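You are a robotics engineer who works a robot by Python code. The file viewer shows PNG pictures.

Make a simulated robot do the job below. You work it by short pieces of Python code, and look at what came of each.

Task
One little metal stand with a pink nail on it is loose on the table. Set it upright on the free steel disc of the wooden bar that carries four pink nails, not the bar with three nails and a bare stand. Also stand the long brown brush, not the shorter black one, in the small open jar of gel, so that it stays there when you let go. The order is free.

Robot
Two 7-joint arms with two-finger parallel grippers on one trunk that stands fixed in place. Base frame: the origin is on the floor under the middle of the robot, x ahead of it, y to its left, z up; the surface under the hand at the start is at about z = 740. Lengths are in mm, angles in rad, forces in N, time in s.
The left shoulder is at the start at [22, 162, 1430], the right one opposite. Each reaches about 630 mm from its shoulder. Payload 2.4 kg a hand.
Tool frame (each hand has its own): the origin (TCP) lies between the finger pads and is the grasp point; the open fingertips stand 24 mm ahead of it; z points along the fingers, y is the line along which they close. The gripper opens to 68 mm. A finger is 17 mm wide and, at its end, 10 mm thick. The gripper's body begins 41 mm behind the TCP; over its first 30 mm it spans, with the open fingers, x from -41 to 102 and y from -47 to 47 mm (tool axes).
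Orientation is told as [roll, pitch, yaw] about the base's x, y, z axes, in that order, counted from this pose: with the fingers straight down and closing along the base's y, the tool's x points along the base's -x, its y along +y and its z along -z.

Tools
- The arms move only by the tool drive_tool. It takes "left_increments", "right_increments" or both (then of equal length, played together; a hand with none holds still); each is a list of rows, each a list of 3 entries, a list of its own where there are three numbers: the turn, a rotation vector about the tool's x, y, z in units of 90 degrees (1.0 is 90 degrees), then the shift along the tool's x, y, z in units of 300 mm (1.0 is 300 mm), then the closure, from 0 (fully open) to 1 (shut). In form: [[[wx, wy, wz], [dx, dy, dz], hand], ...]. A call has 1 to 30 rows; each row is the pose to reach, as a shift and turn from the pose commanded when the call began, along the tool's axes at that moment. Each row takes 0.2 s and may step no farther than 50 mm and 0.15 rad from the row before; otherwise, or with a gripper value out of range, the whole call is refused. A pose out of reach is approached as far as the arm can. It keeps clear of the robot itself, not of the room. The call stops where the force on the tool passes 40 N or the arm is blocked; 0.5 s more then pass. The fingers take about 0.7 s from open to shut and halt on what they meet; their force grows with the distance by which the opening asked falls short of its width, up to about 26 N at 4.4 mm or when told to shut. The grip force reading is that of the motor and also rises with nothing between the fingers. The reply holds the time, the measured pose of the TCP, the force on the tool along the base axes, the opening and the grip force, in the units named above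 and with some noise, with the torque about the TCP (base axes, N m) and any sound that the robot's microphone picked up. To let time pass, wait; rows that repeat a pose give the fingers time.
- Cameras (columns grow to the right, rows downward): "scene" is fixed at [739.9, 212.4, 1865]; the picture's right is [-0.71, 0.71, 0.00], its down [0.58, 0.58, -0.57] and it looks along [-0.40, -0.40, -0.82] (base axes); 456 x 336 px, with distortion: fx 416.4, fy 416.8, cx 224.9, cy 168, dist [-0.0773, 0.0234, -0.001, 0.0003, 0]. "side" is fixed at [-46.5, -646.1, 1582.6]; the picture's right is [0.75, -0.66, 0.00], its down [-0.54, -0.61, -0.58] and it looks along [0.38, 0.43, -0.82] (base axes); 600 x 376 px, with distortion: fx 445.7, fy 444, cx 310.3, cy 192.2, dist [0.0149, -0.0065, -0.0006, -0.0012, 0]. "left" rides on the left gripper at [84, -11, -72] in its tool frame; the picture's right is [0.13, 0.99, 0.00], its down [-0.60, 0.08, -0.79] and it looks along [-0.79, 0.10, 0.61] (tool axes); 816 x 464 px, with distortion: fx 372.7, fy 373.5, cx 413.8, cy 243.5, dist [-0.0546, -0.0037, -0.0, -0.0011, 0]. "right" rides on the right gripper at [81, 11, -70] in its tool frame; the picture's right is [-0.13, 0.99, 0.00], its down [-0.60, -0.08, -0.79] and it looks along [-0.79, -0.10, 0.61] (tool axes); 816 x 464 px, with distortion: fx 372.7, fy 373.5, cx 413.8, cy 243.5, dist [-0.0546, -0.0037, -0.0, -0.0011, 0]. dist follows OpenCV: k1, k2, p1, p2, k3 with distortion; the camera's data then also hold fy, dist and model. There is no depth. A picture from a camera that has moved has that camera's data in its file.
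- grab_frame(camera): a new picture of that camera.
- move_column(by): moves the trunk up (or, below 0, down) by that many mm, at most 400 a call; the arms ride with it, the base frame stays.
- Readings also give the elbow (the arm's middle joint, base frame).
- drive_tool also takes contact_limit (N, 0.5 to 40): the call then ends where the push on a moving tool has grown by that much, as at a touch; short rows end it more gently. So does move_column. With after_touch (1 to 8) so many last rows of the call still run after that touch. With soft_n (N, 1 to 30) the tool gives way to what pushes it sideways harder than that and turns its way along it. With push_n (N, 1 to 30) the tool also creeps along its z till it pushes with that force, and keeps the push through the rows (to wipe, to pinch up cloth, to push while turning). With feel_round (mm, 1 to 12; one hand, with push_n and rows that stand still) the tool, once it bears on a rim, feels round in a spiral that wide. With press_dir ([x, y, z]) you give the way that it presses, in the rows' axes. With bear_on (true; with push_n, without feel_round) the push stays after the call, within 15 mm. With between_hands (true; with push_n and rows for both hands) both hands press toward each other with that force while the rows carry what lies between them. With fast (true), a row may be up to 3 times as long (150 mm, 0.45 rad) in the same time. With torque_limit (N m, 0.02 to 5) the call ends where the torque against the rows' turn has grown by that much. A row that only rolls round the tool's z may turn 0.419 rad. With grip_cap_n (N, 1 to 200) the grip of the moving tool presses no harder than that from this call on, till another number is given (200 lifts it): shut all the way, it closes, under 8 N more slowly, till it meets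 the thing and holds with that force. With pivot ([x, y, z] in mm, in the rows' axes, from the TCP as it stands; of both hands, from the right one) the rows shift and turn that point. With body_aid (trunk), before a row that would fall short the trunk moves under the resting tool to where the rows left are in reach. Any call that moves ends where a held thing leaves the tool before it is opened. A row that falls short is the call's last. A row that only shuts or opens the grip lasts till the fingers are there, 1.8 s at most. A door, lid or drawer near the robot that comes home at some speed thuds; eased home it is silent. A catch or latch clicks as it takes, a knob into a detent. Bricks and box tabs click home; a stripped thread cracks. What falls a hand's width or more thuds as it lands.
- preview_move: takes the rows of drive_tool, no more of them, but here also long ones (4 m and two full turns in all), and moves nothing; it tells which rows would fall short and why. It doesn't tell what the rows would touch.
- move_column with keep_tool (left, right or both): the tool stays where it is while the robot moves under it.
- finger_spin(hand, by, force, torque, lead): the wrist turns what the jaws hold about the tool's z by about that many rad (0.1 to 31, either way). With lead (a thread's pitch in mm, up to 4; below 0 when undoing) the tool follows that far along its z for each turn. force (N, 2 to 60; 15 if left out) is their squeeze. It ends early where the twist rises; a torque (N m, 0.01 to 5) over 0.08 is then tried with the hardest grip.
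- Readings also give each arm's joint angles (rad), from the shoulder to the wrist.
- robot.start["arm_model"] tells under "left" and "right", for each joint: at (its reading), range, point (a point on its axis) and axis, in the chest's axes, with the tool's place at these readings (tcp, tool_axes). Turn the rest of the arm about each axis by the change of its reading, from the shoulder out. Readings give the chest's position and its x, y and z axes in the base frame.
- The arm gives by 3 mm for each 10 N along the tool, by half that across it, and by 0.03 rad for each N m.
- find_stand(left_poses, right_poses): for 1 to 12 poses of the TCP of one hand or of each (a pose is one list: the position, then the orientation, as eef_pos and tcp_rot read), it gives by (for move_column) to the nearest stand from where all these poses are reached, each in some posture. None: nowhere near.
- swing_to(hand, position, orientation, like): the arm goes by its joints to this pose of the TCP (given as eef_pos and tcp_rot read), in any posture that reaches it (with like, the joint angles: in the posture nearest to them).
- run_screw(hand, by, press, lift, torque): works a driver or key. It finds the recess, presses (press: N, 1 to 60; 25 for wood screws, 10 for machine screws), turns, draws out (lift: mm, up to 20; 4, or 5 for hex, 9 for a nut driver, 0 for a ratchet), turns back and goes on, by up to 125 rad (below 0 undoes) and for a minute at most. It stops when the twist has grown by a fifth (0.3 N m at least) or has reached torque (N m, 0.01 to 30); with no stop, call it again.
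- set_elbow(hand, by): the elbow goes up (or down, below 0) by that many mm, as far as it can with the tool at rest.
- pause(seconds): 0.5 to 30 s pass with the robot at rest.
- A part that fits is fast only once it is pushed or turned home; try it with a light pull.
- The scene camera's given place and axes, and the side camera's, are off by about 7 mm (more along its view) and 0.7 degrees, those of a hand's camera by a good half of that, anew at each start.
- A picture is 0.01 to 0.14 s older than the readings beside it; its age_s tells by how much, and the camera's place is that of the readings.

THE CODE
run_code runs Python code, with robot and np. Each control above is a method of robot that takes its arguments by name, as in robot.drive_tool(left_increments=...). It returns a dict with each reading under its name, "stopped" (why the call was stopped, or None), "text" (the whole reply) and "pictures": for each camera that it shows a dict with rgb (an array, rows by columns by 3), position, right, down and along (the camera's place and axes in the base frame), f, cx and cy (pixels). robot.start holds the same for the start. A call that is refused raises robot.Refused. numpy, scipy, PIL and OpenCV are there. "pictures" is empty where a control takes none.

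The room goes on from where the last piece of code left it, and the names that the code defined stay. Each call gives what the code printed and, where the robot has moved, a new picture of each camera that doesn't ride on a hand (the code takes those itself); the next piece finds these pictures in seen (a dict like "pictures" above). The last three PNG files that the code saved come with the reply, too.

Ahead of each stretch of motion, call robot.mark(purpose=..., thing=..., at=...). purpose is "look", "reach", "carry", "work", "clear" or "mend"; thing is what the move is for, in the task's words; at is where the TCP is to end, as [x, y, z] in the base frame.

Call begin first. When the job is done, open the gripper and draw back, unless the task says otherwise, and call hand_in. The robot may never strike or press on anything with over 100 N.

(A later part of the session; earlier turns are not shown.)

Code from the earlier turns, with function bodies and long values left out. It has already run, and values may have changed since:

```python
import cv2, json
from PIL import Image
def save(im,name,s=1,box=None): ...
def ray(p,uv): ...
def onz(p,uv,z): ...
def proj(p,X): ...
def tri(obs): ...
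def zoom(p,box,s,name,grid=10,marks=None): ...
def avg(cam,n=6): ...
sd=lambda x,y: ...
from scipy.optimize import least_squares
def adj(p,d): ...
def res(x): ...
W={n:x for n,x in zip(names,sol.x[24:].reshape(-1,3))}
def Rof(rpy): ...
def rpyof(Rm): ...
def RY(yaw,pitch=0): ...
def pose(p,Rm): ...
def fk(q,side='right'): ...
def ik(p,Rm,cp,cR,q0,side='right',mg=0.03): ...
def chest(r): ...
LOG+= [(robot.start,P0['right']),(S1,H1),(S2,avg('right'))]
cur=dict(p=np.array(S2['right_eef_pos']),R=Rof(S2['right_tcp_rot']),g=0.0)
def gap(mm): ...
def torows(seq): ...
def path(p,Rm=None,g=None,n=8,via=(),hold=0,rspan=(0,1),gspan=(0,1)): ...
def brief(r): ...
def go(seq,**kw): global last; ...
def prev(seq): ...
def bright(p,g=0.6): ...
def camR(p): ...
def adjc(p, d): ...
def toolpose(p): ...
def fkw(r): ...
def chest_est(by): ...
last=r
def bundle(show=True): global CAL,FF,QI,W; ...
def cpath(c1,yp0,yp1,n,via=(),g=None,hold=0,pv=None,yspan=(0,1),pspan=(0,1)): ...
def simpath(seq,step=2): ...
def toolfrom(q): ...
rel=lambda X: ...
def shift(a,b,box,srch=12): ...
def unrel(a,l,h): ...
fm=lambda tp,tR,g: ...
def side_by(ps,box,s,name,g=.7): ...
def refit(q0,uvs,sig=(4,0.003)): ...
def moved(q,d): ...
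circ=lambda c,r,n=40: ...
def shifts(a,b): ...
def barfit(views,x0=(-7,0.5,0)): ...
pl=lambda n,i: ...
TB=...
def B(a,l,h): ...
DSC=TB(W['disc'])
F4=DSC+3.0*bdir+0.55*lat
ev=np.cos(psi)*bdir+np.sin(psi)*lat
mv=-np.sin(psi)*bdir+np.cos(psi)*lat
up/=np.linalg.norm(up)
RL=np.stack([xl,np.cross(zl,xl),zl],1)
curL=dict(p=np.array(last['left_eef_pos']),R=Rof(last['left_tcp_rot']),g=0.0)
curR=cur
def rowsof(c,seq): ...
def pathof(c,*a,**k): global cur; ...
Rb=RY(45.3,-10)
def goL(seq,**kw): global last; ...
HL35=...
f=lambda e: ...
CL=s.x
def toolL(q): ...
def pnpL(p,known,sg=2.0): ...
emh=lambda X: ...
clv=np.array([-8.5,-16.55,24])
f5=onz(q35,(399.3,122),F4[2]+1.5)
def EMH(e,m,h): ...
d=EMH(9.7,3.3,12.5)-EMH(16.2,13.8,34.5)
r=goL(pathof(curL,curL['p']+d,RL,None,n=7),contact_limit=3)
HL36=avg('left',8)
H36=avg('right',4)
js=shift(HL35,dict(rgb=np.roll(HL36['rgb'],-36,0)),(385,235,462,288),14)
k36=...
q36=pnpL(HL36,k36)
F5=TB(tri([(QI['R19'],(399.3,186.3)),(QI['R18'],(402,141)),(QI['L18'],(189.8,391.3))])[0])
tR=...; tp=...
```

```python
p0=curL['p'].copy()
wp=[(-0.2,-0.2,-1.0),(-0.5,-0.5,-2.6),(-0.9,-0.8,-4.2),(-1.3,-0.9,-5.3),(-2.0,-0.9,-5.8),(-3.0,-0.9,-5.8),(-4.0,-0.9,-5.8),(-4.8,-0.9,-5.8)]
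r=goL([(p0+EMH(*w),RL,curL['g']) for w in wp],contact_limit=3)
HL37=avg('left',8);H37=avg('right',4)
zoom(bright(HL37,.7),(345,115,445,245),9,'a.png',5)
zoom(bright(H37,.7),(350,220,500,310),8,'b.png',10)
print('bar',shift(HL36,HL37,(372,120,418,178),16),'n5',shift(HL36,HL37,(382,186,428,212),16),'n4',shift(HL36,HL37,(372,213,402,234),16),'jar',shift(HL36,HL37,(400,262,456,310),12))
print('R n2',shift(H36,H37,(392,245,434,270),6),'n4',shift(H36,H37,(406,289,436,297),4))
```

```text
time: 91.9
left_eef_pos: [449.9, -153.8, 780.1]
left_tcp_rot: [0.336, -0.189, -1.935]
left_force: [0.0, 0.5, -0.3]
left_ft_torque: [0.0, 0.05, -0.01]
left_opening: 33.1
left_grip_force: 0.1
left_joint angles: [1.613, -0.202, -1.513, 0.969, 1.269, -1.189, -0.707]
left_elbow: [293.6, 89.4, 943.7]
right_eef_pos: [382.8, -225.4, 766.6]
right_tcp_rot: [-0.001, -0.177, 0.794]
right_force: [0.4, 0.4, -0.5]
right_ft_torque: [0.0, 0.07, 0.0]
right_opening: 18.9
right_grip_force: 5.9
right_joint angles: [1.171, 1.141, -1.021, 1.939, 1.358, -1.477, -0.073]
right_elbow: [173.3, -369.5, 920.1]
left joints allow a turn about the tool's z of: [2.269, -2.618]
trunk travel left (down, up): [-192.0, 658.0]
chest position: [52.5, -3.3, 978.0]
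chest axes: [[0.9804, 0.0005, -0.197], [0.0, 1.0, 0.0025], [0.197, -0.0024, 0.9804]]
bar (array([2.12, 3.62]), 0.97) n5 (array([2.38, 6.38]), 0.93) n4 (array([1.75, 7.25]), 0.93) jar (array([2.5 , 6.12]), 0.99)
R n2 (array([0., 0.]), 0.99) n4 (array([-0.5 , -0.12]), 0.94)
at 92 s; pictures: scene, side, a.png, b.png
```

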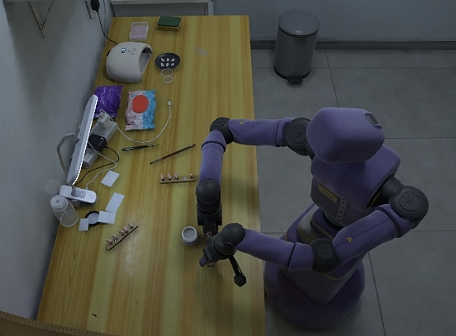

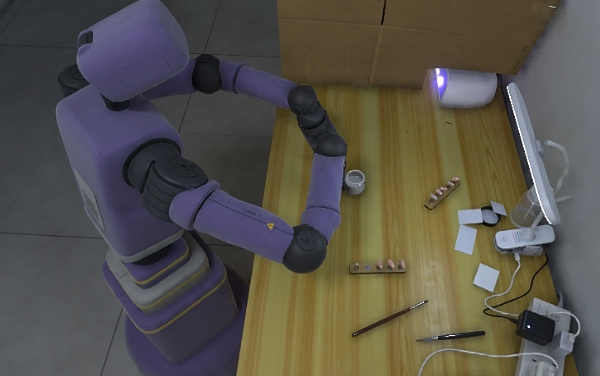

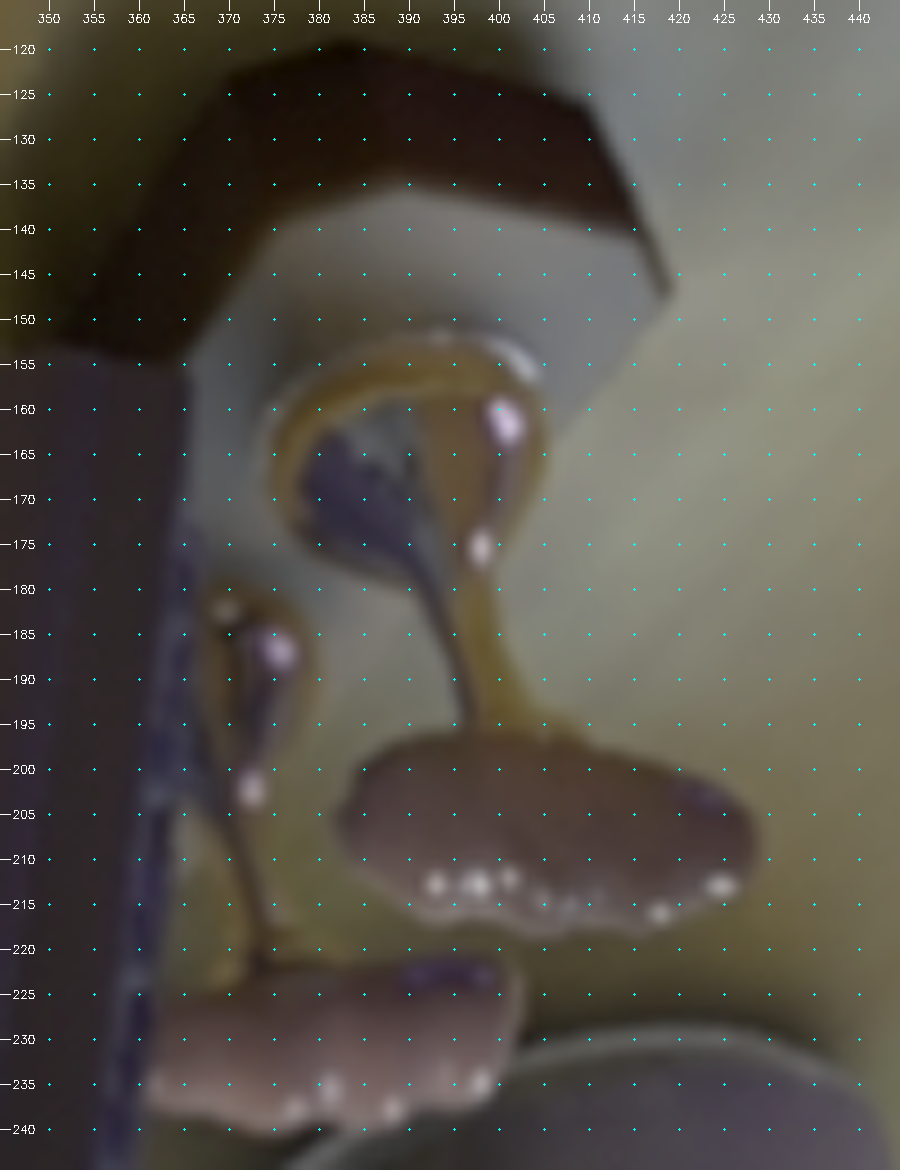

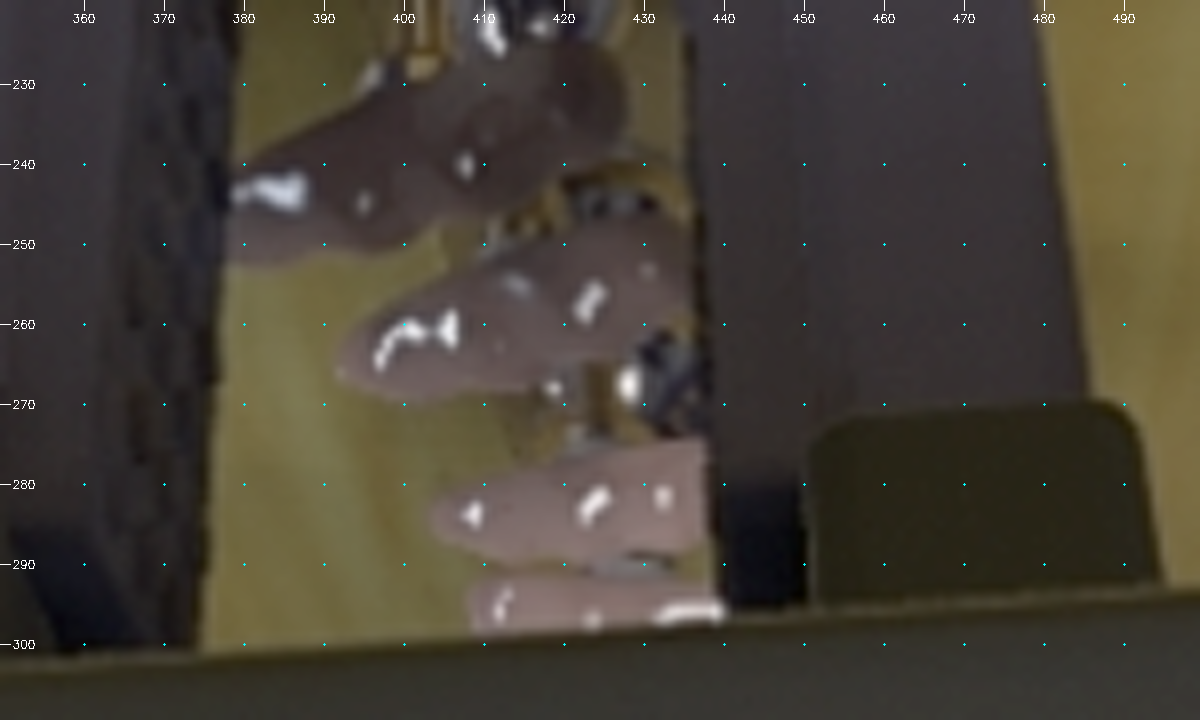

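```python
p0=curL['p'].copy()
r=goL([(p0+EMH(-2.1*s,0.5*s,0),RL,curL['g']) for s in(0.25,0.55,0.85,1,1)],contact_limit=4)
HL38=avg('left',8);H38=avg('right',4)
zoom(bright(HL38,.7),(345,115,445,245),9,'a.png',5)
zoom(bright(H38,.7),(350,220,500,310),8,'b.png',10)
print('bar',shift(HL37,HL38,(374,124,420,182),12),'n5',shift(HL37,HL38,(384,192,430,218),12),'n4',shift(HL37,HL38,(374,220,404,241),12),'f4',shift(HL37,HL38,(369,180,382,206),8),'jar',shift(HL37,HL38,(402,268,458,314),8))
print('R n2',shift(H37,H38,(392,245,434,270),6),'n4',shift(H37,H38,(406,289,436,297),4))
```

```text
time: 93.0
left_eef_pos: [448.3, -157.8, 779.3]
left_tcp_rot: [0.336, -0.189, -1.935]
left_force: [0.4, 0.5, 0.1]
left_ft_torque: [-0.02, 0.0, -0.01]
left_opening: 33.1
left_grip_force: 0.0
left_joint angles: [1.613, -0.213, -1.513, 0.963, 1.269, -1.192, -0.702]
left_elbow: [292.3, 86.1, 941.0]
right_eef_pos: [382.8, -225.4, 766.6]
right_tcp_rot: [-0.001, -0.177, 0.794]
right_force: [0.1, 0.3, 0.7]
right_ft_torque: [0.0, 0.01, 0.0]
right_opening: 18.9
right_grip_force: 6.5
right_joint angles: [1.171, 1.141, -1.021, 1.939, 1.358, -1.477, -0.073]
right_elbow: [173.3, -369.5, 920.1]
left joints allow a turn about the tool's z of: [2.269, -2.618]
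trunk travel left (down, up): [-192.0, 658.0]
chest position: [52.5, -3.4, 978.0]
chest axes: [[0.9804, 0.0005, -0.197], [0.0, 1.0, 0.0025], [0.197, -0.0025, 0.9804]]
bar (array([ 2.12, -7.5 ]), 0.99) n5 (array([ 2.38, -7.  ]), 0.92) n4 (array([ 2.88, -3.88]), 0.98) f4 (array([ 2.75, -4.  ]), 0.94) jar (array([ 1.62, -3.5 ]), 0.99)
R n2 (array([0., 0.]), 0.78) n4 (array([-3.  , -0.75]), 0.91)
at 93 s; pictures: scene, side, a.png, b.png
```

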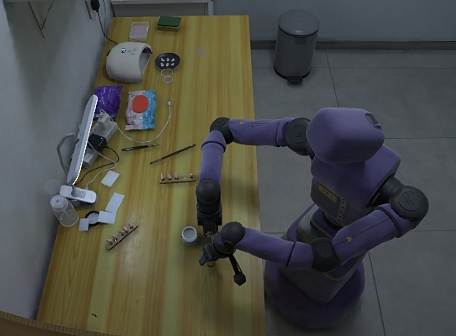

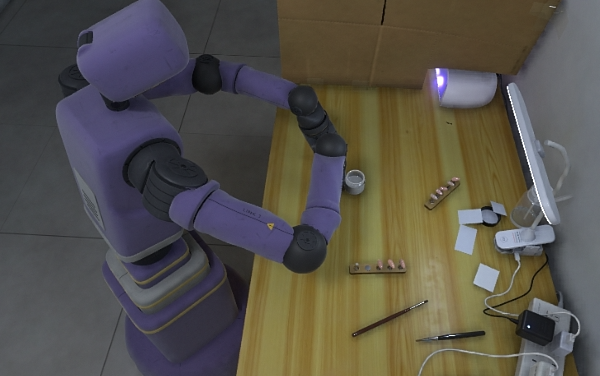

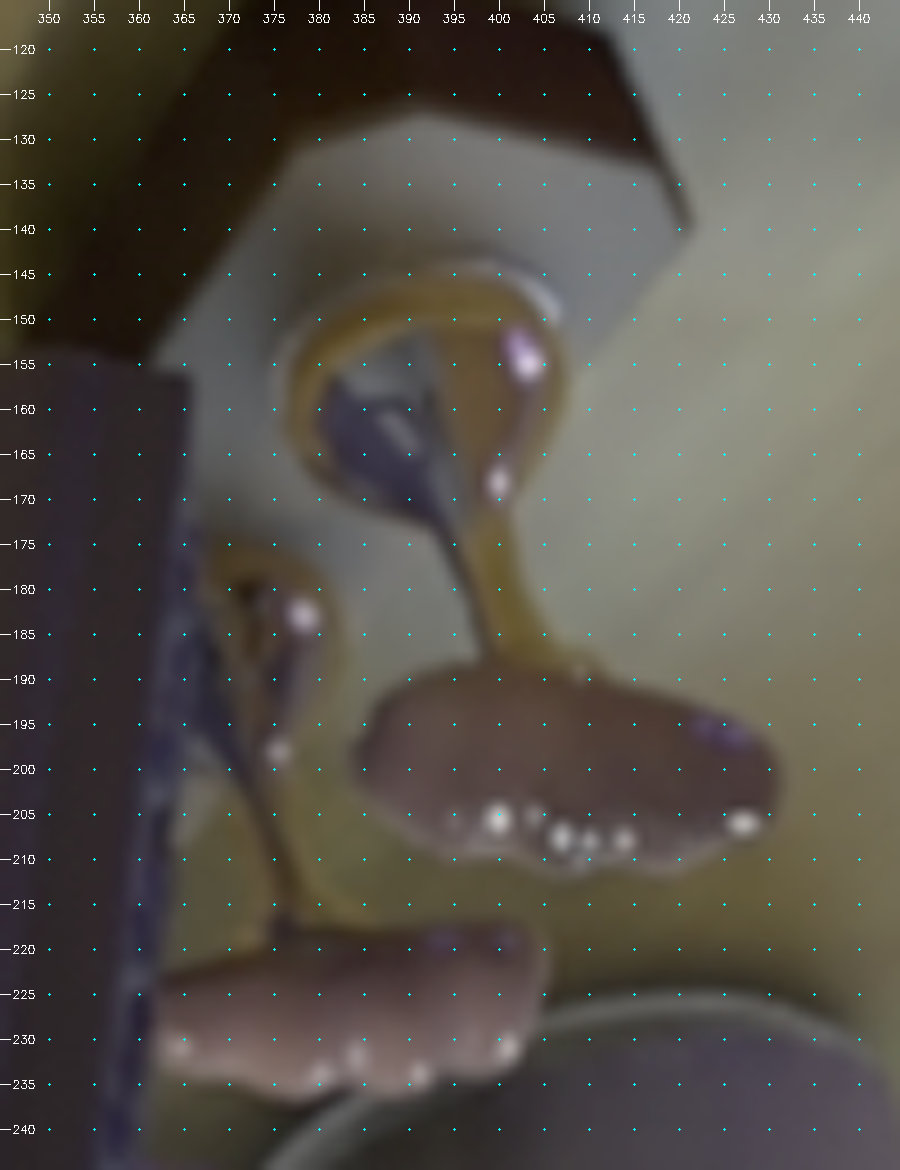

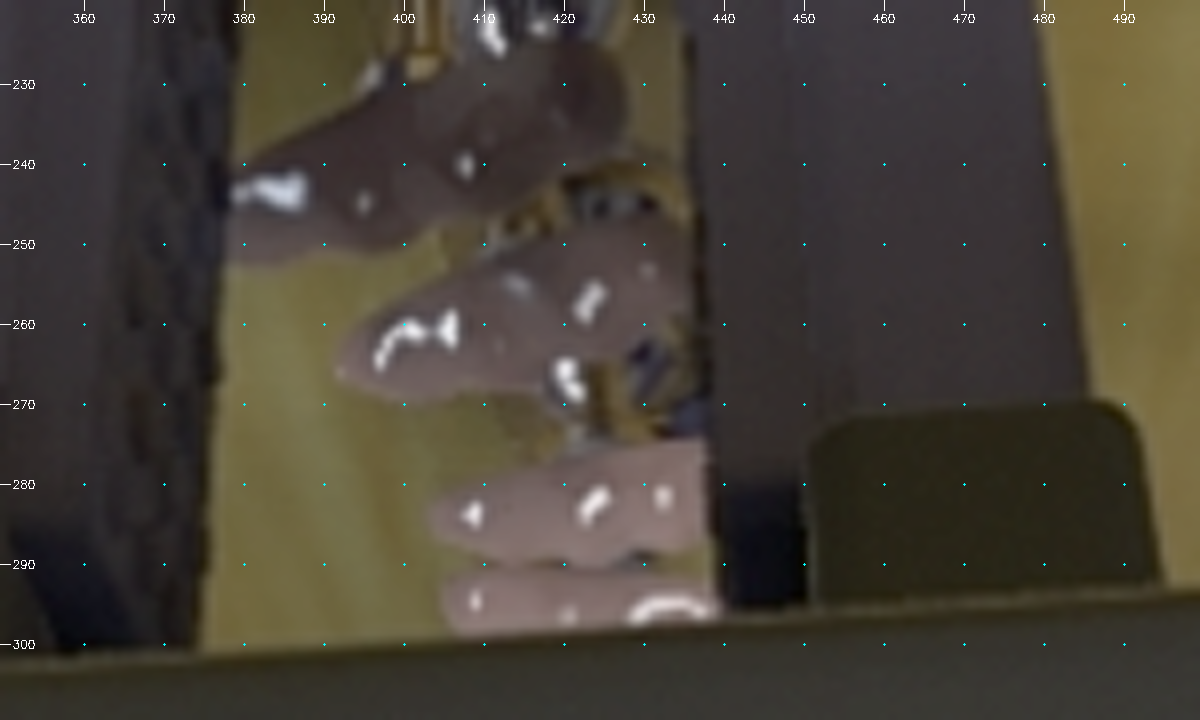

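```python
def fitcirc(sets,x0):
    def f(x):
        r=[]
        for q,uvs in sets:
            for uv in uvs: r.append(np.linalg.norm(onz(q,uv,x[2])[:2]-x[:2])-x[3])
        return r
    s=least_squares(f,x0);return s.x,np.abs(s.fun).max()
q7,q8=QI['R7'],QI['R8']
print('rim mid',fitcirc([(q7,[(233.5,143),(246,122.5),(270,116.5),(291,121),(320,141),(331.5,163),(312,189),(295,192),(270,188),(245,171)]),(q8,[(543.5,80),(556,42),(590,15),(627,13),(651,24),(669.5,68),(652,114),(600,144),(570,138),(549,113)])],[438,-255,778,20]))
print('shoulder',fitcirc([(q7,[(233.5,122),(243,101),(260,92),(278,90),(305,97),(330,115),(342,134),(343.5,148)]),(q8,[(523.3,85),(530,50),(550,23),(580,5),(603,0.7),(531,116),(548,136)])],[438,-255,766,23]))
print('gel',fitcirc([(q7,[(249,127),(262,146),(280,157),(302,162),(324,156.5)]),(q8,[(592,15),(615,20),(632,37),(638.7,63),(633,92),(615,118),(580,132)])],[438,-255,756,21]))
print('base',fitcirc([(q7,[(262,68),(275,61),(292,58.5),(315,63.5),(335,79),(346,96)]),(q8,[(509.7,78),(515,50),(532,25),(513,102),(523,118)])],[438,-255,739,23]))
bt,bb=W['btip'],W['bbutt'];bu=(bt-bb)/np.linalg.norm(bt-bb);print(np.linalg.norm(bt-bb),np.degrees(np.arctan2(bu[1],bu[0])))
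gp=bt-100*bu;qn=np.array(last['right_joint angles']);J=W['jarrim']
for pk in(-10,-15,-22):
    Rm=RY(-17.2,pk);print('pick',pk,ik(gp-Rm@[3,0,21],Rm,*chest(last),np.array([0.3,1.2,0,1.2,1.1,-1.6,-0.3])))
    for yw in(-17,50,70,90,110):
        Rm=RY(yw,pk+49);u=np.array([np.cos(np.radians(yw)),np.sin(np.radians(yw)),0]);o=[]
        for tipx,tz in((18,742),(-3,790)):
            c=np.array([J[0],J[1],tz])+tipx*u+100*(-u*np.sin(np.radians(41))+[0,0,np.cos(np.radians(41))])
            q,e,el=ik(c-Rm@[3,0,21],Rm,*chest(last),qn,mg=0.0);o+=[q,round(e,1)]
        print('  ',yw,*o)
```

```text
rim mid (array([ 436.62, -255.32,  782.25,   19.17]), np.float64(1.0082512591465402))
shoulder (array([ 436.47, -255.12,  769.51,   22.45]), np.float64(0.905617245588008))
gel (array([ 438.18, -255.49,  759.4 ,   19.85]), np.float64(0.9405929602450129))
base (array([ 435.88, -255.29,  745.22,   22.28]), np.float64(0.8277166407966803))
169.50801195466852 -17.084787367955553
pick -10 (array([-0.12,  1.06,  0.82,  1.39,  1.03, -1.71, -0.25]), np.float64(0.0008832530082048757), array([  55.23, -381.32,  873.91]))
   -17 [ 1.92  0.51 -2.19  0.65  2.32 -2.01  0.37] 0.0 [ 2.13  0.63 -2.23  0.95  2.39 -2.01  0.53] 0.0
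   50 [ 1.92  0.6  -1.93  1.12  1.54 -2.01 -0.43] 0.0 [ 2.15  0.64 -2.14  1.22  1.69 -2.01 -0.46] 0.0
   70 [ 1.85  0.69 -1.76  1.33  1.27 -2.01 -0.66] 0.0 [ 2.12  0.72 -2.01  1.36  1.44 -1.97 -0.71] 0.0
   90 [ 1.89  0.76 -1.82  1.52  1.16 -1.87 -0.87] 0.0 [ 1.95  0.82 -1.71  1.5   1.13 -1.98 -1.02] 0.0
   110 [ 1.8   0.87 -1.67  1.69  0.97 -1.8  -1.15] 0.0 [ 1.81  0.89 -1.5   1.62  0.94 -1.89 -1.34] 0.0
pick -15 (array([-0.21,  1.01,  0.91,  1.46,  1.06, -1.64, -0.25]), np.float64(0.0011696146129660146), array([  40.35, -377.1 ,  868.19]))
   -17 [ 1.84  0.66 -1.78  0.87  2.02 -2.01  0.55] 0.0 [ 2.07  0.74 -1.95  1.09  2.2  -2.01  0.67] 0.0
   50 [ 2.    0.64 -2.02  1.2   1.63 -1.9  -0.41] 0.0 [ 2.14  0.72 -2.03  1.28  1.65 -2.01 -0.44] 0.0
   70 [ 1.8   0.74 -1.65  1.36  1.25 -2.01 -0.68] 0.0 [ 2.09  0.78 -1.91  1.38  1.43 -1.97 -0.73] 0.0
   90 [ 1.72  0.81 -1.52  1.52  1.06 -1.96 -0.96] 0.0 [ 1.87  0.85 -1.54  1.48  1.11 -2.01 -1.08] 0.0
   110 [ 1.76  0.89 -1.58  1.65  1.01 -1.79 -1.21] 0.0 [ 1.79  0.9  -1.43  1.57  0.99 -1.89 -1.39] 0.0
pick -22 (array([-0.29,  0.93,  1.  ,  1.55,  1.07, -1.54, -0.27]), np.float64(0.0008447369333412434), array([  23.25, -367.96,  856.83]))
   -17 [ 1.73  0.77 -1.47  1.1   1.81 -2.01  0.69] 0.0 [ 1.97  0.84 -1.67  1.26  2.01 -2.01  0.8 ] 0.0
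   50 [ 1.81  0.77 -1.62  1.29  1.43 -2.01 -0.39] 0.0 [ 2.15  0.81 -1.96  1.34  1.66 -1.96 -0.43] 0.0
   70 [ 1.92  0.8  -1.78  1.39  1.41 -1.87 -0.67] 0.0 [ 2.03  0.85 -1.76  1.39  1.42 -1.97 -0.76] 0.0
   90 [ 1.74  0.85 -1.5   1.5   1.16 -1.89 -1.  ] 0.0 [ 1.86  0.88 -1.48  1.44  1.18 -1.97 -1.12] 0.0
   110 [ 1.68  0.9  -1.41  1.59  1.06 -1.8  -1.31] 0.0 [ 1.77  0.9  -1.34  1.49  1.07 -1.88 -1.46] 0.0
at 93 s; pictures: none, as the robot has not moved
```

```python
p0=curL['p'].copy()
sl=[(p0+w,RL,curL['g']) for w in(EMH(1.2,0.3,0.3),EMH(2.5,0.8,0)+3*up,EMH(3,1.5,0)+10*up,EMH(3,2,0)+21*up,EMH(3,2,0)+34*up)]
cT=dict(p=sl[-1][0],R=RL,g=curL['g']);park=np.array([310,-105,818.]);Rpark=RY(-48,-25)
sl+=pathof(cT,park,Rpark,0.0,n=13,via=[cT['p']+30*up],gspan=(0.4,1))[1:]
pr=curR['p'].copy()
sr=[(pr,Rb,1.0)]*7+[(pr,Rb,gap(29))]*3+[(pr-s*Rb[:,2],Rb,gap(29)) for s in(2,7,15,25,35,43,48)]
print(len(sl),len(sr))
t=robot.preview_move(left_increments=rowsof(curL,sl),right_increments=rowsof(curR,sr))['text'];print(t)
if 'every row is in reach' in t:
    robot.mark(purpose='clear',thing='metal stand and wooden bar',at=sr[-1][0].round(1).tolist())
    r=robot.drive_tool(left_increments=rowsof(curL,sl),right_increments=rowsof(curR,sr));last=r;print(r['text'])
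    curL.update(p=park,R=Rpark,g=0.0);curR.update(p=sr[-1][0],R=Rb,g=sr[-1][2])
    HL39=avg('left',8);H39=avg('right',6);LOG.append((r,H39))
    c=proj(adjc(HL39,CL),[DSC])[0].astype(int);print(c)
    zoom(bright(HL39,.75),(c[0]-50,c[1]-25,c[0]+50,c[1]+45),11,'a.png',5)
    zoom(bright(H39,.75),(360,90,480,240),7,'b.png',10)
    save(HL39['rgb'],'c.png',1.3)
```

```text
17 17
every row is in reach
time: 96.9
left_eef_pos: [310.6, -103.7, 818.2]
left_tcp_rot: [-0.003, -0.438, -0.835]
left_force: [-0.6, -0.1, 0.6]
left_ft_torque: [-0.02, -0.02, -0.01]
left_opening: 68.0
left_grip_force: 0.0
left_joint angles: [1.597, 0.122, -1.461, 2.042, 1.079, -1.504, 1.047]
left_elbow: [305.9, 165.2, 939.7]
right_eef_pos: [374.5, -230.1, 815.1]
right_tcp_rot: [-0.001, -0.178, 0.794]
right_force: [0.0, 0.2, -0.8]
right_ft_torque: [0.01, -0.02, 0.0]
right_opening: 28.9
right_grip_force: 0.1
right_joint angles: [1.267, 1.18, -0.949, 1.984, 1.47, -1.607, -0.058]
right_elbow: [170.9, -374.7, 936.4]
left joints allow a turn about the tool's z of: [4.189, -2.269]
right joints allow a turn about the tool's z of: [2.967, -2.793]
trunk travel left (down, up): [-192.0, 658.0]
chest position: [52.0, -2.8, 978.3]
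chest axes: [[0.9806, 0.0004, -0.1962], [0.0, 1.0, 0.0019], [0.1962, -0.0019, 0.9806]]
[463 189]
at 97 s; pictures: scene, side, a.png, b.png, c.png
```

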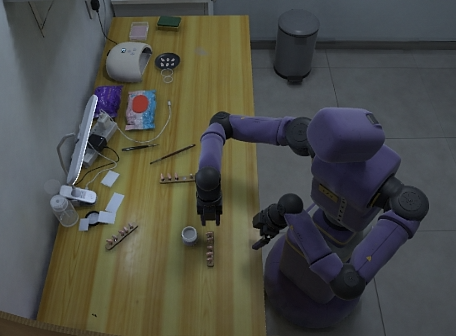

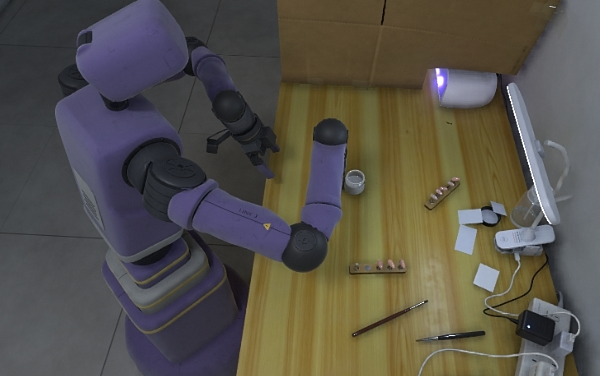

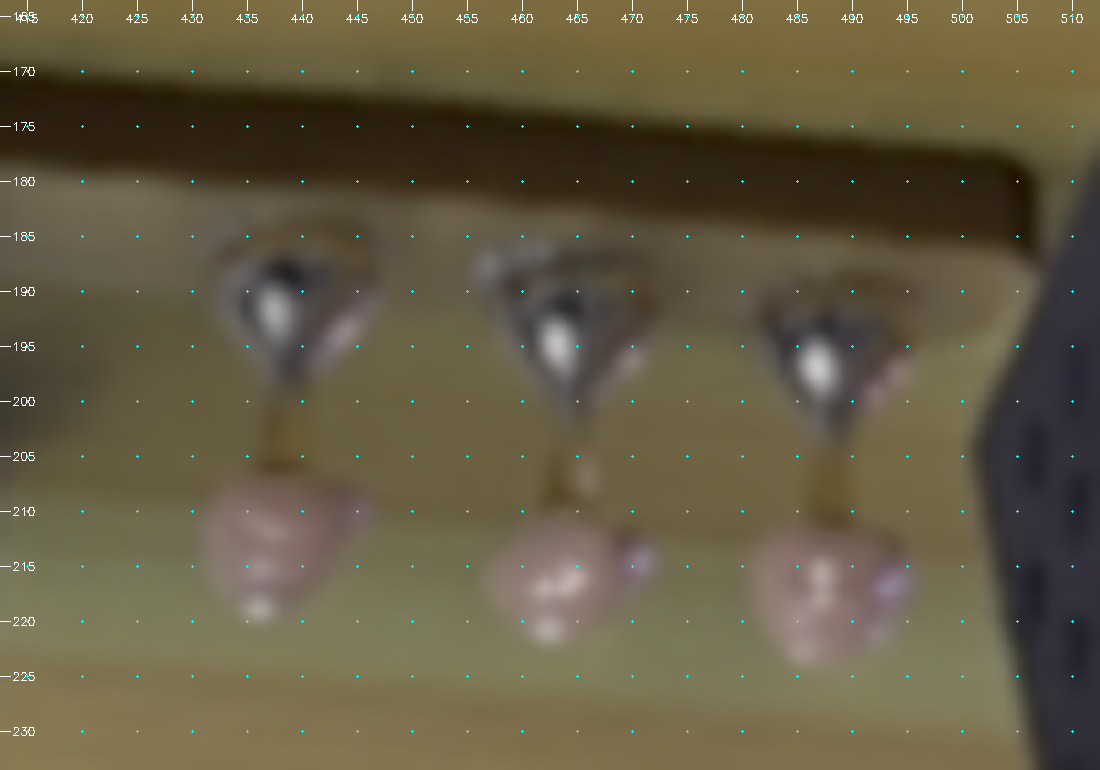

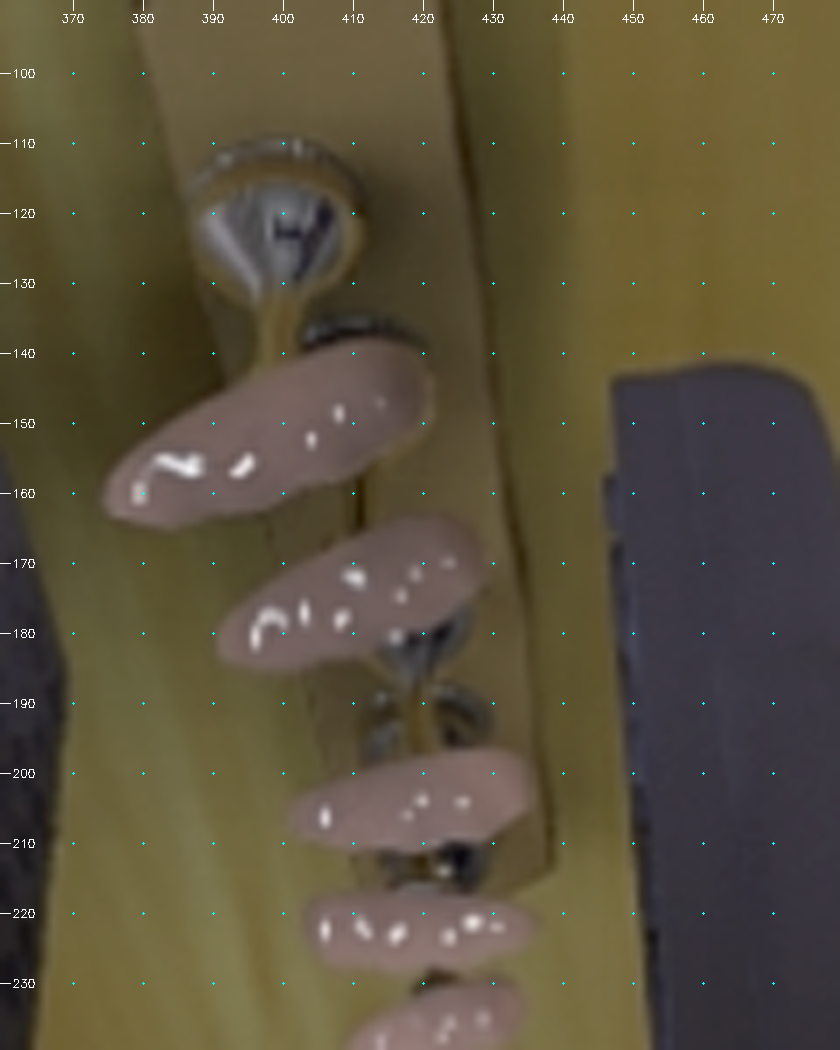

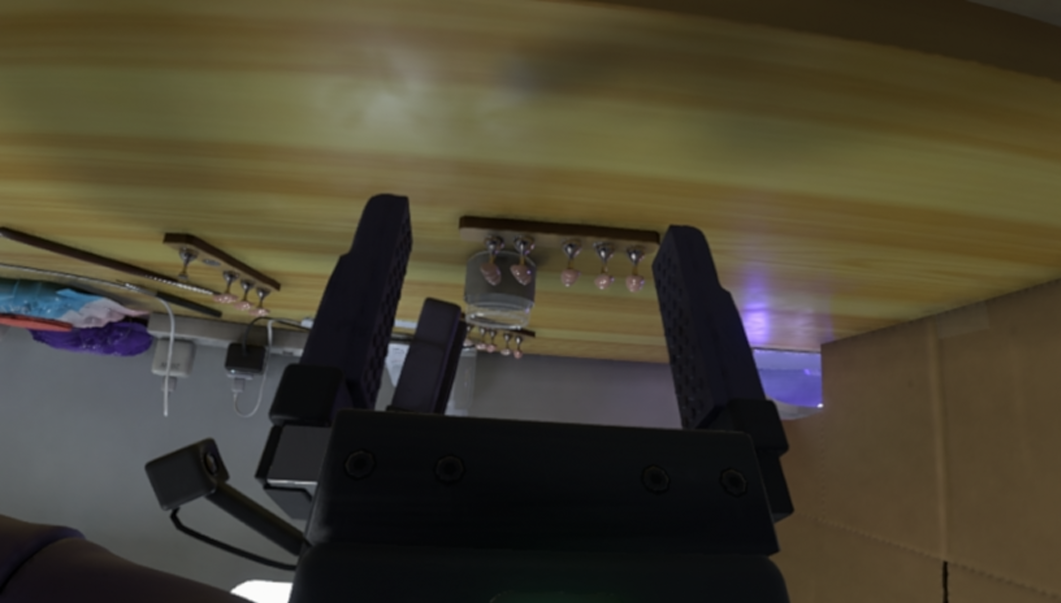

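```python
Rk=RY(-17.1,-15);ck=np.array([2.5,0,21.8]);off=np.array([-0.5,-1.5,1.7])
pk=gp-Rk@ck+off;print(pk,(pk-off+Rk@[8.5,0,24])[2])
seq=path(pk+[0,0,16],Rk,gap(26),n=17,via=[[310,-380,835],pk+[0,0,75]],hold=1)
simpath(seq,3);t=prev(seq+[(pk-[0,0,3],Rk,gap(26))])
if 'every row is in reach' in t:
    robot.mark(purpose='reach',thing='long brown brush',at=pk.round(1).tolist())
    r=go(seq)
    H40=avg('right',4);LOG.append((r,H40));print(toolpose(H40)[0])
    zoom(bright(H40,.75),(280,0,540,310),4,'a.png',20,proj(adjc(H40,CAL['right']),[gp+s*bu for s in(-40,-20,0,20,50,100)]))
```

```text
[ 249.8  -523.51  765.98] 738.89566274786
0 tcp [ 373. -237.  815.] q [ 1.25  1.19 -0.93  1.96  1.47 -1.61 -0.08] 0.0 el [ 170. -377.  935.] cam [ 292. -318.  864.]
3 tcp [ 348. -294.  822.] q [ 0.86  1.39 -0.52  1.99  1.52 -1.58 -0.12] 0.0 el [ 121. -396.  945.] cam [ 256. -362.  869.]
6 tcp [ 308. -387.  829.] q [ 0.78  1.86 -0.73  1.88  1.81 -1.17 -0.29] 0.0 el [  57. -397. 1029.] cam [ 200. -431.  874.]
9 tcp [ 272. -472.  823.] q [ 0.94  1.95 -1.03  1.64  1.92 -1.1  -0.4 ] 0.0 el [  33. -393. 1034.] cam [ 155. -483.  866.]
12 tcp [ 253. -515.  803.] q [ 0.89  1.95 -1.13  1.48  1.99 -0.98 -0.35] 0.0 el [  35. -394. 1032.] cam [ 137. -498.  843.]
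15 tcp [ 250. -523.  784.] q [ 0.82  1.93 -1.17  1.47  2.01 -0.87 -0.23] 0.0 el [  40. -395. 1031.] cam [ 137. -490.  823.]
17 tcp [ 250. -524.  782.] q [ 0.82  1.93 -1.17  1.47  2.01 -0.86 -0.22] 0.0 el [  41. -395. 1031.] cam [ 137. -489.  821.]
every row is in reach
time: 100.7
right_eef_pos: [250.9, -521.4, 780.2]
right_tcp_rot: [0.002, -0.26, -0.3]
right_force: [0.4, -1.0, -0.2]
right_ft_torque: [0.0, 0.03, -0.02]
right_opening: 26.1
right_grip_force: 0.2
right_joint angles: [1.127, 1.909, -1.337, 1.501, 1.85, -0.956, -0.145]
right_elbow: [26.8, -396.2, 1015.2]
right joints allow a turn about the tool's z of: [3.665, -2.793]
chest position: [51.2, -3.5, 981.0]
stopped None cmd [ 249.8  -523.51  781.98] [-0.0, -0.262, -0.298]
[ 250.54 -521.11  777.99]
at 101 s; pictures: scene, side, a.png
```

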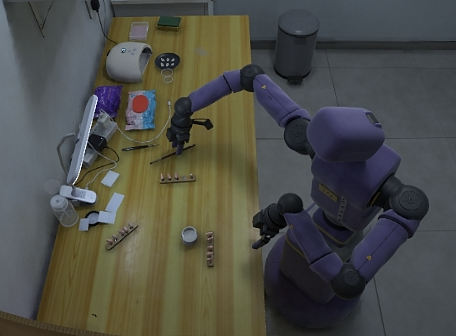

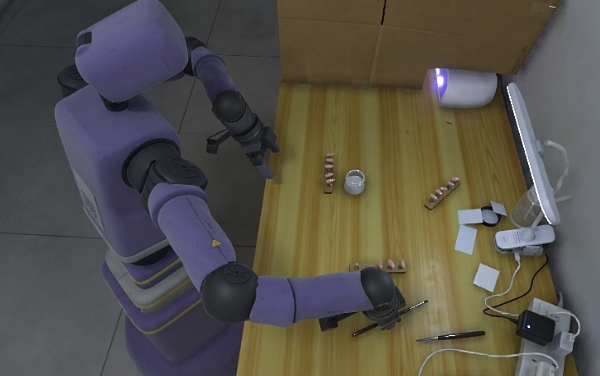

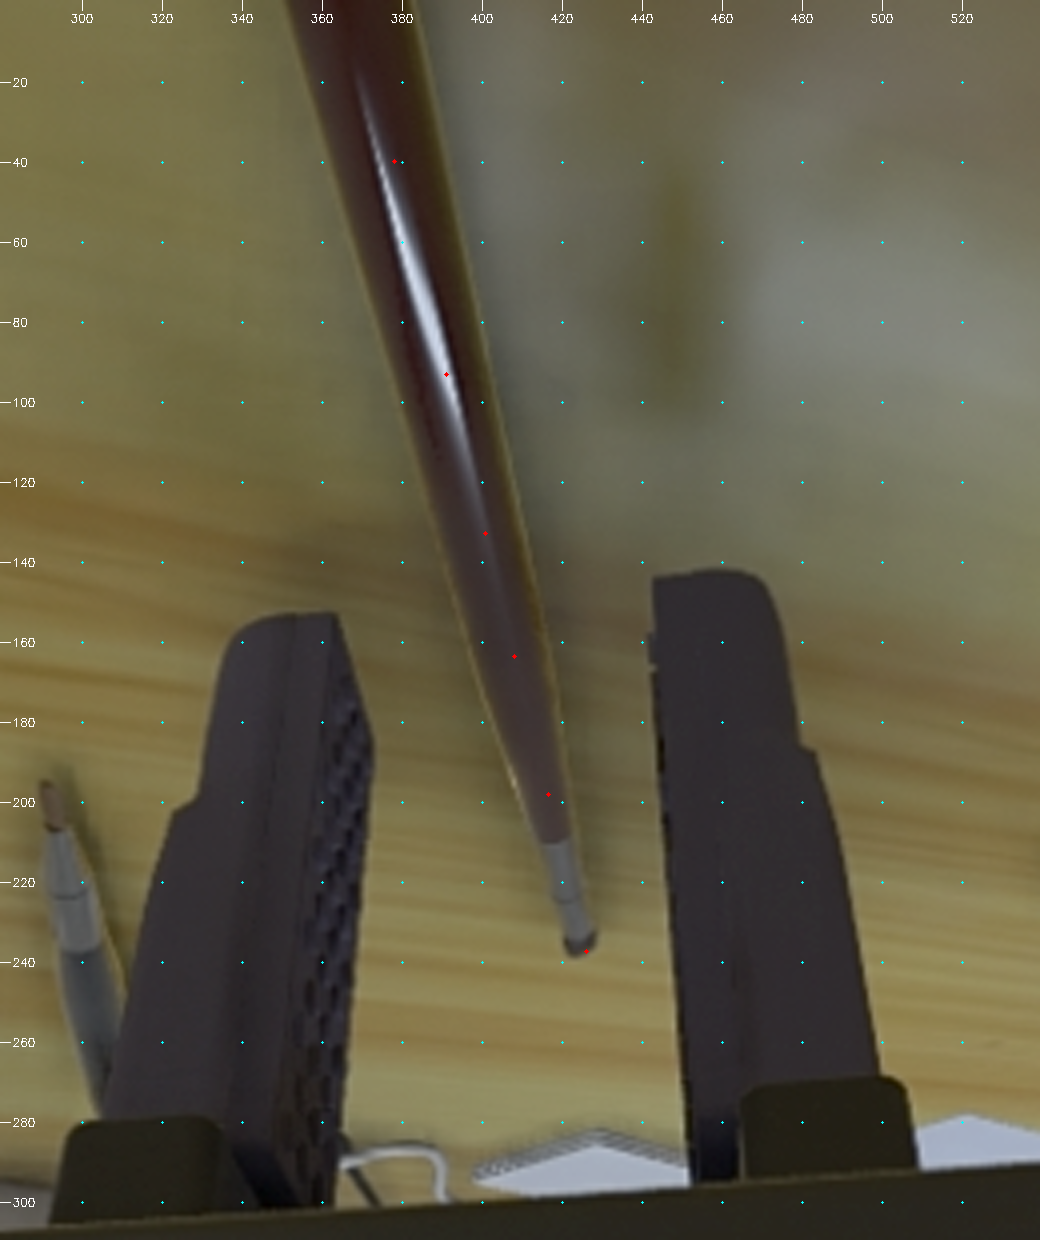

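```python
q40=adjc(H40,CAL['right']);tp,tR=toolfrom(q40)
a=onz(q40,(388,133.7),742.3);b=onz(q40,(410.5,131.3),742.3);print('dia',np.linalg.norm(a-b));ly=tR[:,1]@((a+b)/2-tp);print(ly,(tp+tR@[8.5,0,24])[2]-737.8)
p0=cur['p'].copy();dy=Rk[:,1]*ly
zs=[2,5,8,10,11,11.7,12.4,13.1,13.8,14.5,15.2,15.9,16.6,17.3]
robot.mark(purpose='reach',thing='long brown brush',at=(p0+dy-[0,0,14]).round(1).tolist())
r=go([(p0+dy*min(1,(i+1)/3)+[0,0,-z],Rk,gap(26-6*min(1,(i+1)/3))) for i,z in enumerate(zs)],contact_limit=2.5)
H41=avg('right',4);LOG.append((r,H41));print(toolpose(H41)[0],fkw(r)[0]-fkw(LOG[-2][0])[0])
zoom(bright(H41,.75),(300,80,520,290),4,'a.png',20)
```

```text
dia 8.391162842528395
-1.6742845580111474 14.910783632228686
time: 104.1
right_eef_pos: [249.9, -523.4, 764.9]
right_tcp_rot: [-0.001, -0.265, -0.299]
right_force: [0.0, -0.4, 0.4]
right_ft_torque: [0.0, 0.0, 0.0]
right_opening: 20.2
right_grip_force: 0.1
right_joint angles: [1.119, 1.887, -1.388, 1.48, 1.862, -0.895, -0.162]
right_elbow: [28.6, -399.0, 1006.0]
right joints allow a turn about the tool's z of: [3.665, -2.793]
chest position: [51.3, -3.5, 980.9]
stopped in row 14 (right hand): the force on the tool changed by as much as was asked; the commanded pose now lies on the row's line, as far along as the tool got
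stopped stopped in row 14 (right hand): the force on the tool changed by as much as was asked; the commanded pose now lies on the row's line, as far along as the tool got cmd [ 249.9 -523.4  764.9] [-0.001, -0.265, -0.299]
[ 249.06 -523.74  764.78] [ -0.96  -2.47 -15.52]
at 104 s; pictures: scene, side, a.png
```

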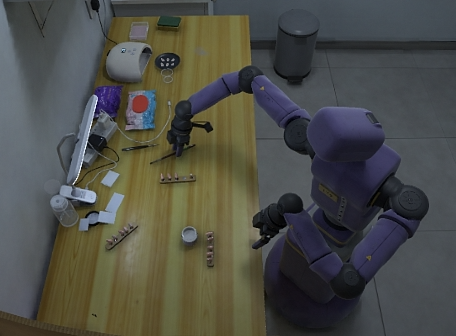

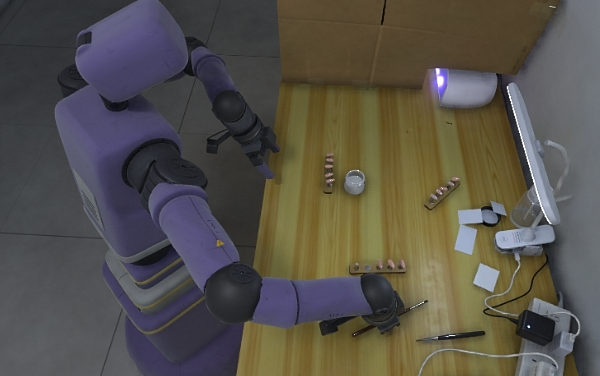

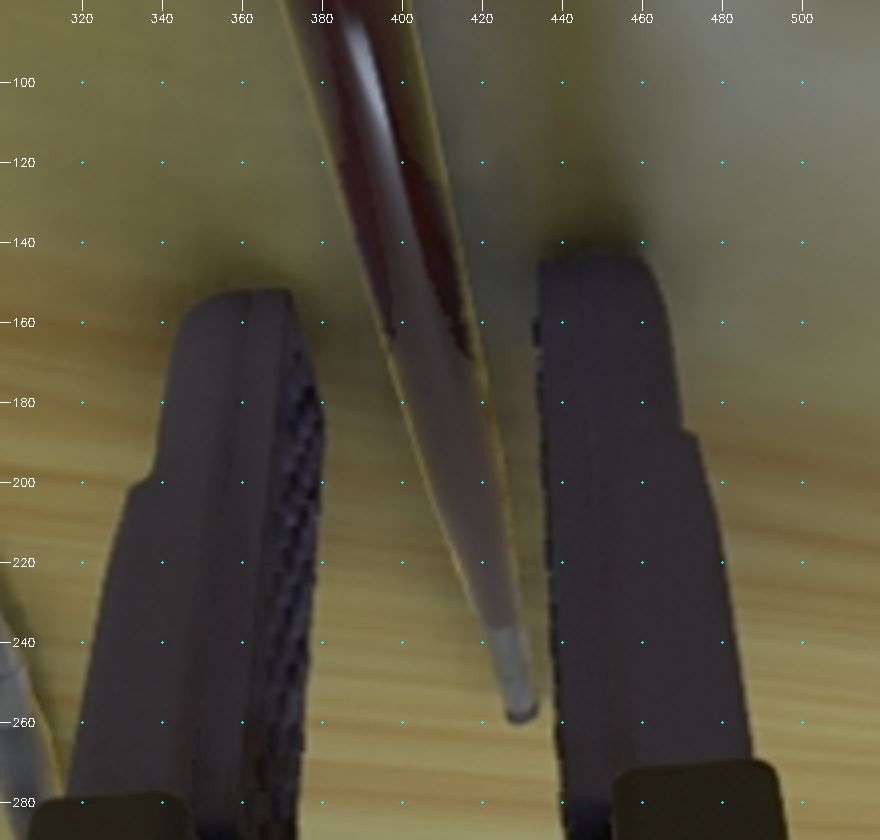

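```python
cur['p']=p0+dy+[0,0,-15.9];cur['R']=Rk
r=go([(cur['p']+[0,0,0.1],Rk,1.0)]*2,grip_cap_n=9)
H42=avg('right',3);LOG.append((r,H42));pgrip=cur['p'].copy()
robot.mark(purpose='carry',thing='long brown brush',at=[428,-284,835])
r=go([(pgrip+[0,0,z],Rk,1.0) for z in(1,4,10,17,22)])
H43=avg('right',3);LOG.append((r,H43))
Image.fromarray(np.hstack([cv2.resize(bright(p,.75)[0:290,320:500],None,fx=3.3,fy=3.3,interpolation=cv2.INTER_CUBIC) for p in(H42,H43)])).save('a.png')
```

```text
time: 105.6
right_eef_pos: [250.7, -524.8, 765.6]
right_tcp_rot: [0.003, -0.258, -0.299]
right_force: [0.3, -0.3, 1.5]
right_ft_torque: [0.0, 0.03, -0.01]
right_opening: 6.8
right_grip_force: 20.2
right_joint angles: [1.119, 1.88, -1.384, 1.466, 1.868, -0.908, -0.171]
right_elbow: [32.8, -396.2, 1011.1]
right joints allow a turn about the tool's z of: [3.665, -2.793]
chest position: [51.2, -3.4, 981.0]
stopped None cmd [ 249.31 -525.11  766.18] [-0.0, -0.262, -0.298]
time: 107.1
right_eef_pos: [248.0, -524.9, 788.6]
right_tcp_rot: [0.003, -0.258, -0.299]
right_force: [1.0, 0.2, -1.0]
right_ft_torque: [0.02, -0.02, -0.01]
right_opening: 6.8
right_grip_force: 20.0
right_joint angles: [1.127, 1.922, -1.319, 1.491, 1.864, -0.981, -0.164]
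right_elbow: [24.3, -395.8, 1014.7]
right joints allow a turn about the tool's z of: [3.665, -2.793]
chest position: [51.2, -3.5, 981.0]
stopped None cmd [ 249.31 -525.11  788.18] [-0.0, -0.262, -0.298]
at 107 s; pictures: scene, side, a.png
```

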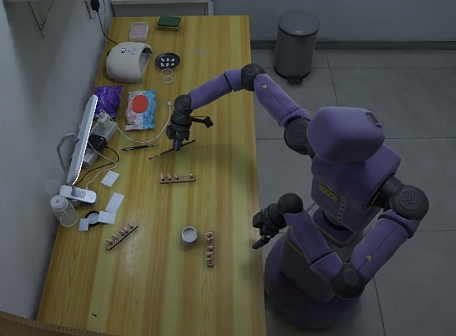

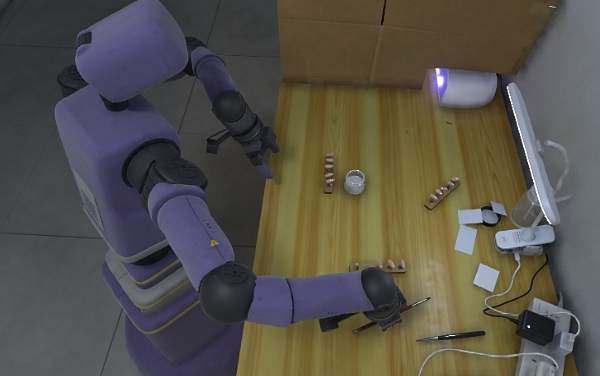

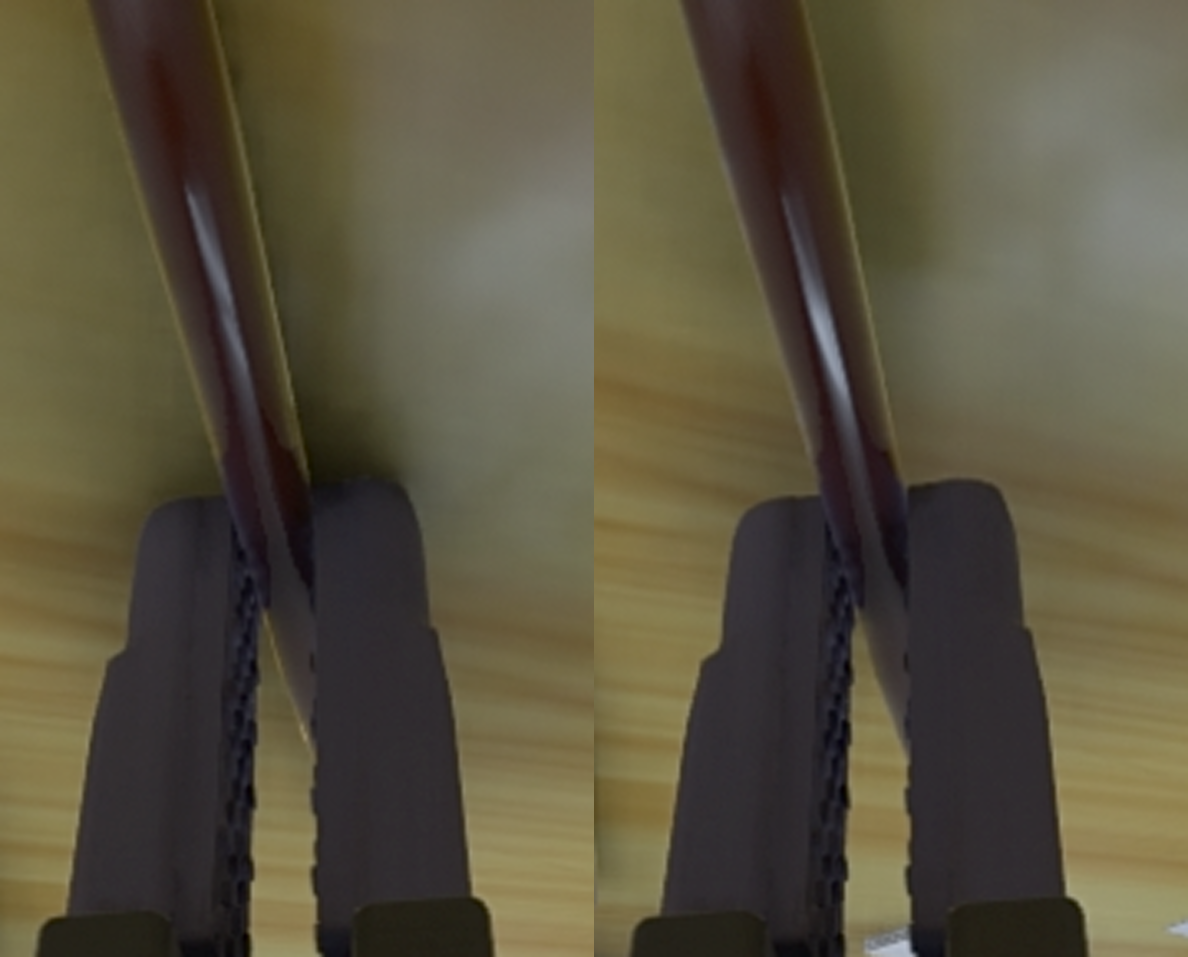

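```python
tpg=(toolpose(H41)[0]+toolpose(H42)[0])/2;tRg=toolpose(H42)[1];tpg[2]=min(tpg[2],764.1)
tipT=tRg.T@(W['btip']-tpg);axT=tRg.T@bu;print(tpg,tipT,axT);tipT[1]=0;axT[1]=0
u=np.array([np.cos(np.radians(70)),np.sin(np.radians(70)),0]);wv=np.array([-u[1],u[0],0])
J=W['jarrim'].copy();th=J-3*u+[0,0,12]+off
seq=cpath(th,(-17.1,-15),(70,34),24,via=[[352,-548,830],[430,-400,835],th-12*u+[0,0,30]],pv=tipT,yspan=(0.08,0.95),pspan=(0.12,0.95),hold=1)
simpath(seq,3)
for p_,R_,g_ in seq[::3]: print((p_+R_@tipT).round(0),(p_+R_@(tipT-170*axT)).round(0),(p_-166*R_[:,2]).round(0))
Rj=RY(70,34);pend=np.array([J[0],J[1],742])+17*u+off-Rj@tipT
t=prev(seq+[(pend,Rj,1.0)]);print(np.degrees(np.arccos(-(Rj@axT)[2])),pend)
```

```text
[ 249.19 -524.1   764.1 ] [-94.42   2.64  48.31] [-0.96  0.    0.27]
0 tcp [ 249. -525.  789.] q [ 1.12  1.9  -1.31  1.46  1.86 -0.98 -0.17] 0.0 el [  29. -398. 1015.] cam [ 137. -490.  828.]
3 tcp [ 252. -523.  806.] q [ 1.14  1.91 -1.26  1.46  1.85 -1.07 -0.2 ] 0.0 el [  27. -398. 1016.] cam [ 138. -493.  846.]
6 tcp [ 265. -512.  837.] q [ 1.15  1.83 -1.06  1.4   1.78 -1.35 -0.33] 0.0 el [  44. -401. 1010.] cam [ 151. -504.  887.]
9 tcp [ 297. -477.  867.] q [ 1.02  1.58 -0.6   1.35  1.53 -1.78 -0.44] 0.0 el [  91. -403.  986.] cam [ 194. -499.  934.]
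12 tcp [ 341. -422.  888.] q [ 1.86  1.31 -1.37  1.35  1.44 -2.01 -0.53] 0.0 el [ 153. -388.  990.] cam [ 263. -468.  973.]
15 tcp [ 381. -364.  895.] q [ 2.1   1.05 -1.78  1.34  1.51 -2.   -0.61] 0.0 el [ 203. -358. 1020.] cam [ 332. -419.  996.]
18 tcp [ 407. -324.  893.] q [ 2.1   0.86 -1.85  1.35  1.46 -2.   -0.7 ] 0.0 el [ 236. -328. 1028.] cam [ 380. -375. 1003.]
21 tcp [ 418. -308.  888.] q [ 2.05  0.79 -1.84  1.37  1.39 -2.01 -0.75] 0.0 el [ 248. -315. 1024.] cam [ 401. -354. 1002.]
24 tcp [ 419. -307.  886.] q [ 2.05  0.78 -1.85  1.37  1.39 -2.   -0.75] 0.0 el [ 249. -314. 1024.] cam [ 402. -352. 1000.]
[ 349. -555.  767.] [ 186. -505.  768.] [ 208. -512.  950.]
[ 352. -549.  783.] [ 187. -506.  786.] [ 211. -512.  967.]
[ 365. -519.  805.] [ 197. -507.  822.] [ 237. -510. 1001.]
[ 390. -458.  820.] [ 229. -492.  863.] [ 295. -478. 1033.]
[ 414. -379.  823.] [ 281. -457.  897.] [ 366. -407. 1051.]
[ 428. -311.  817.] [ 337. -414.  917.] [ 420. -320. 1050.]
[ 434. -272.  805.] [ 378. -379.  924.] [ 445. -252. 1038.]
[ 436. -260.  795.] [ 397. -364.  924.] [ 450. -222. 1026.]
[ 436. -259.  793.] [ 399. -363.  922.] [ 451. -220. 1023.]
every row is in reach
40.60249883884349 [ 425.65 -288.27  836.55]
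at 107 s; pictures: scene, side
```

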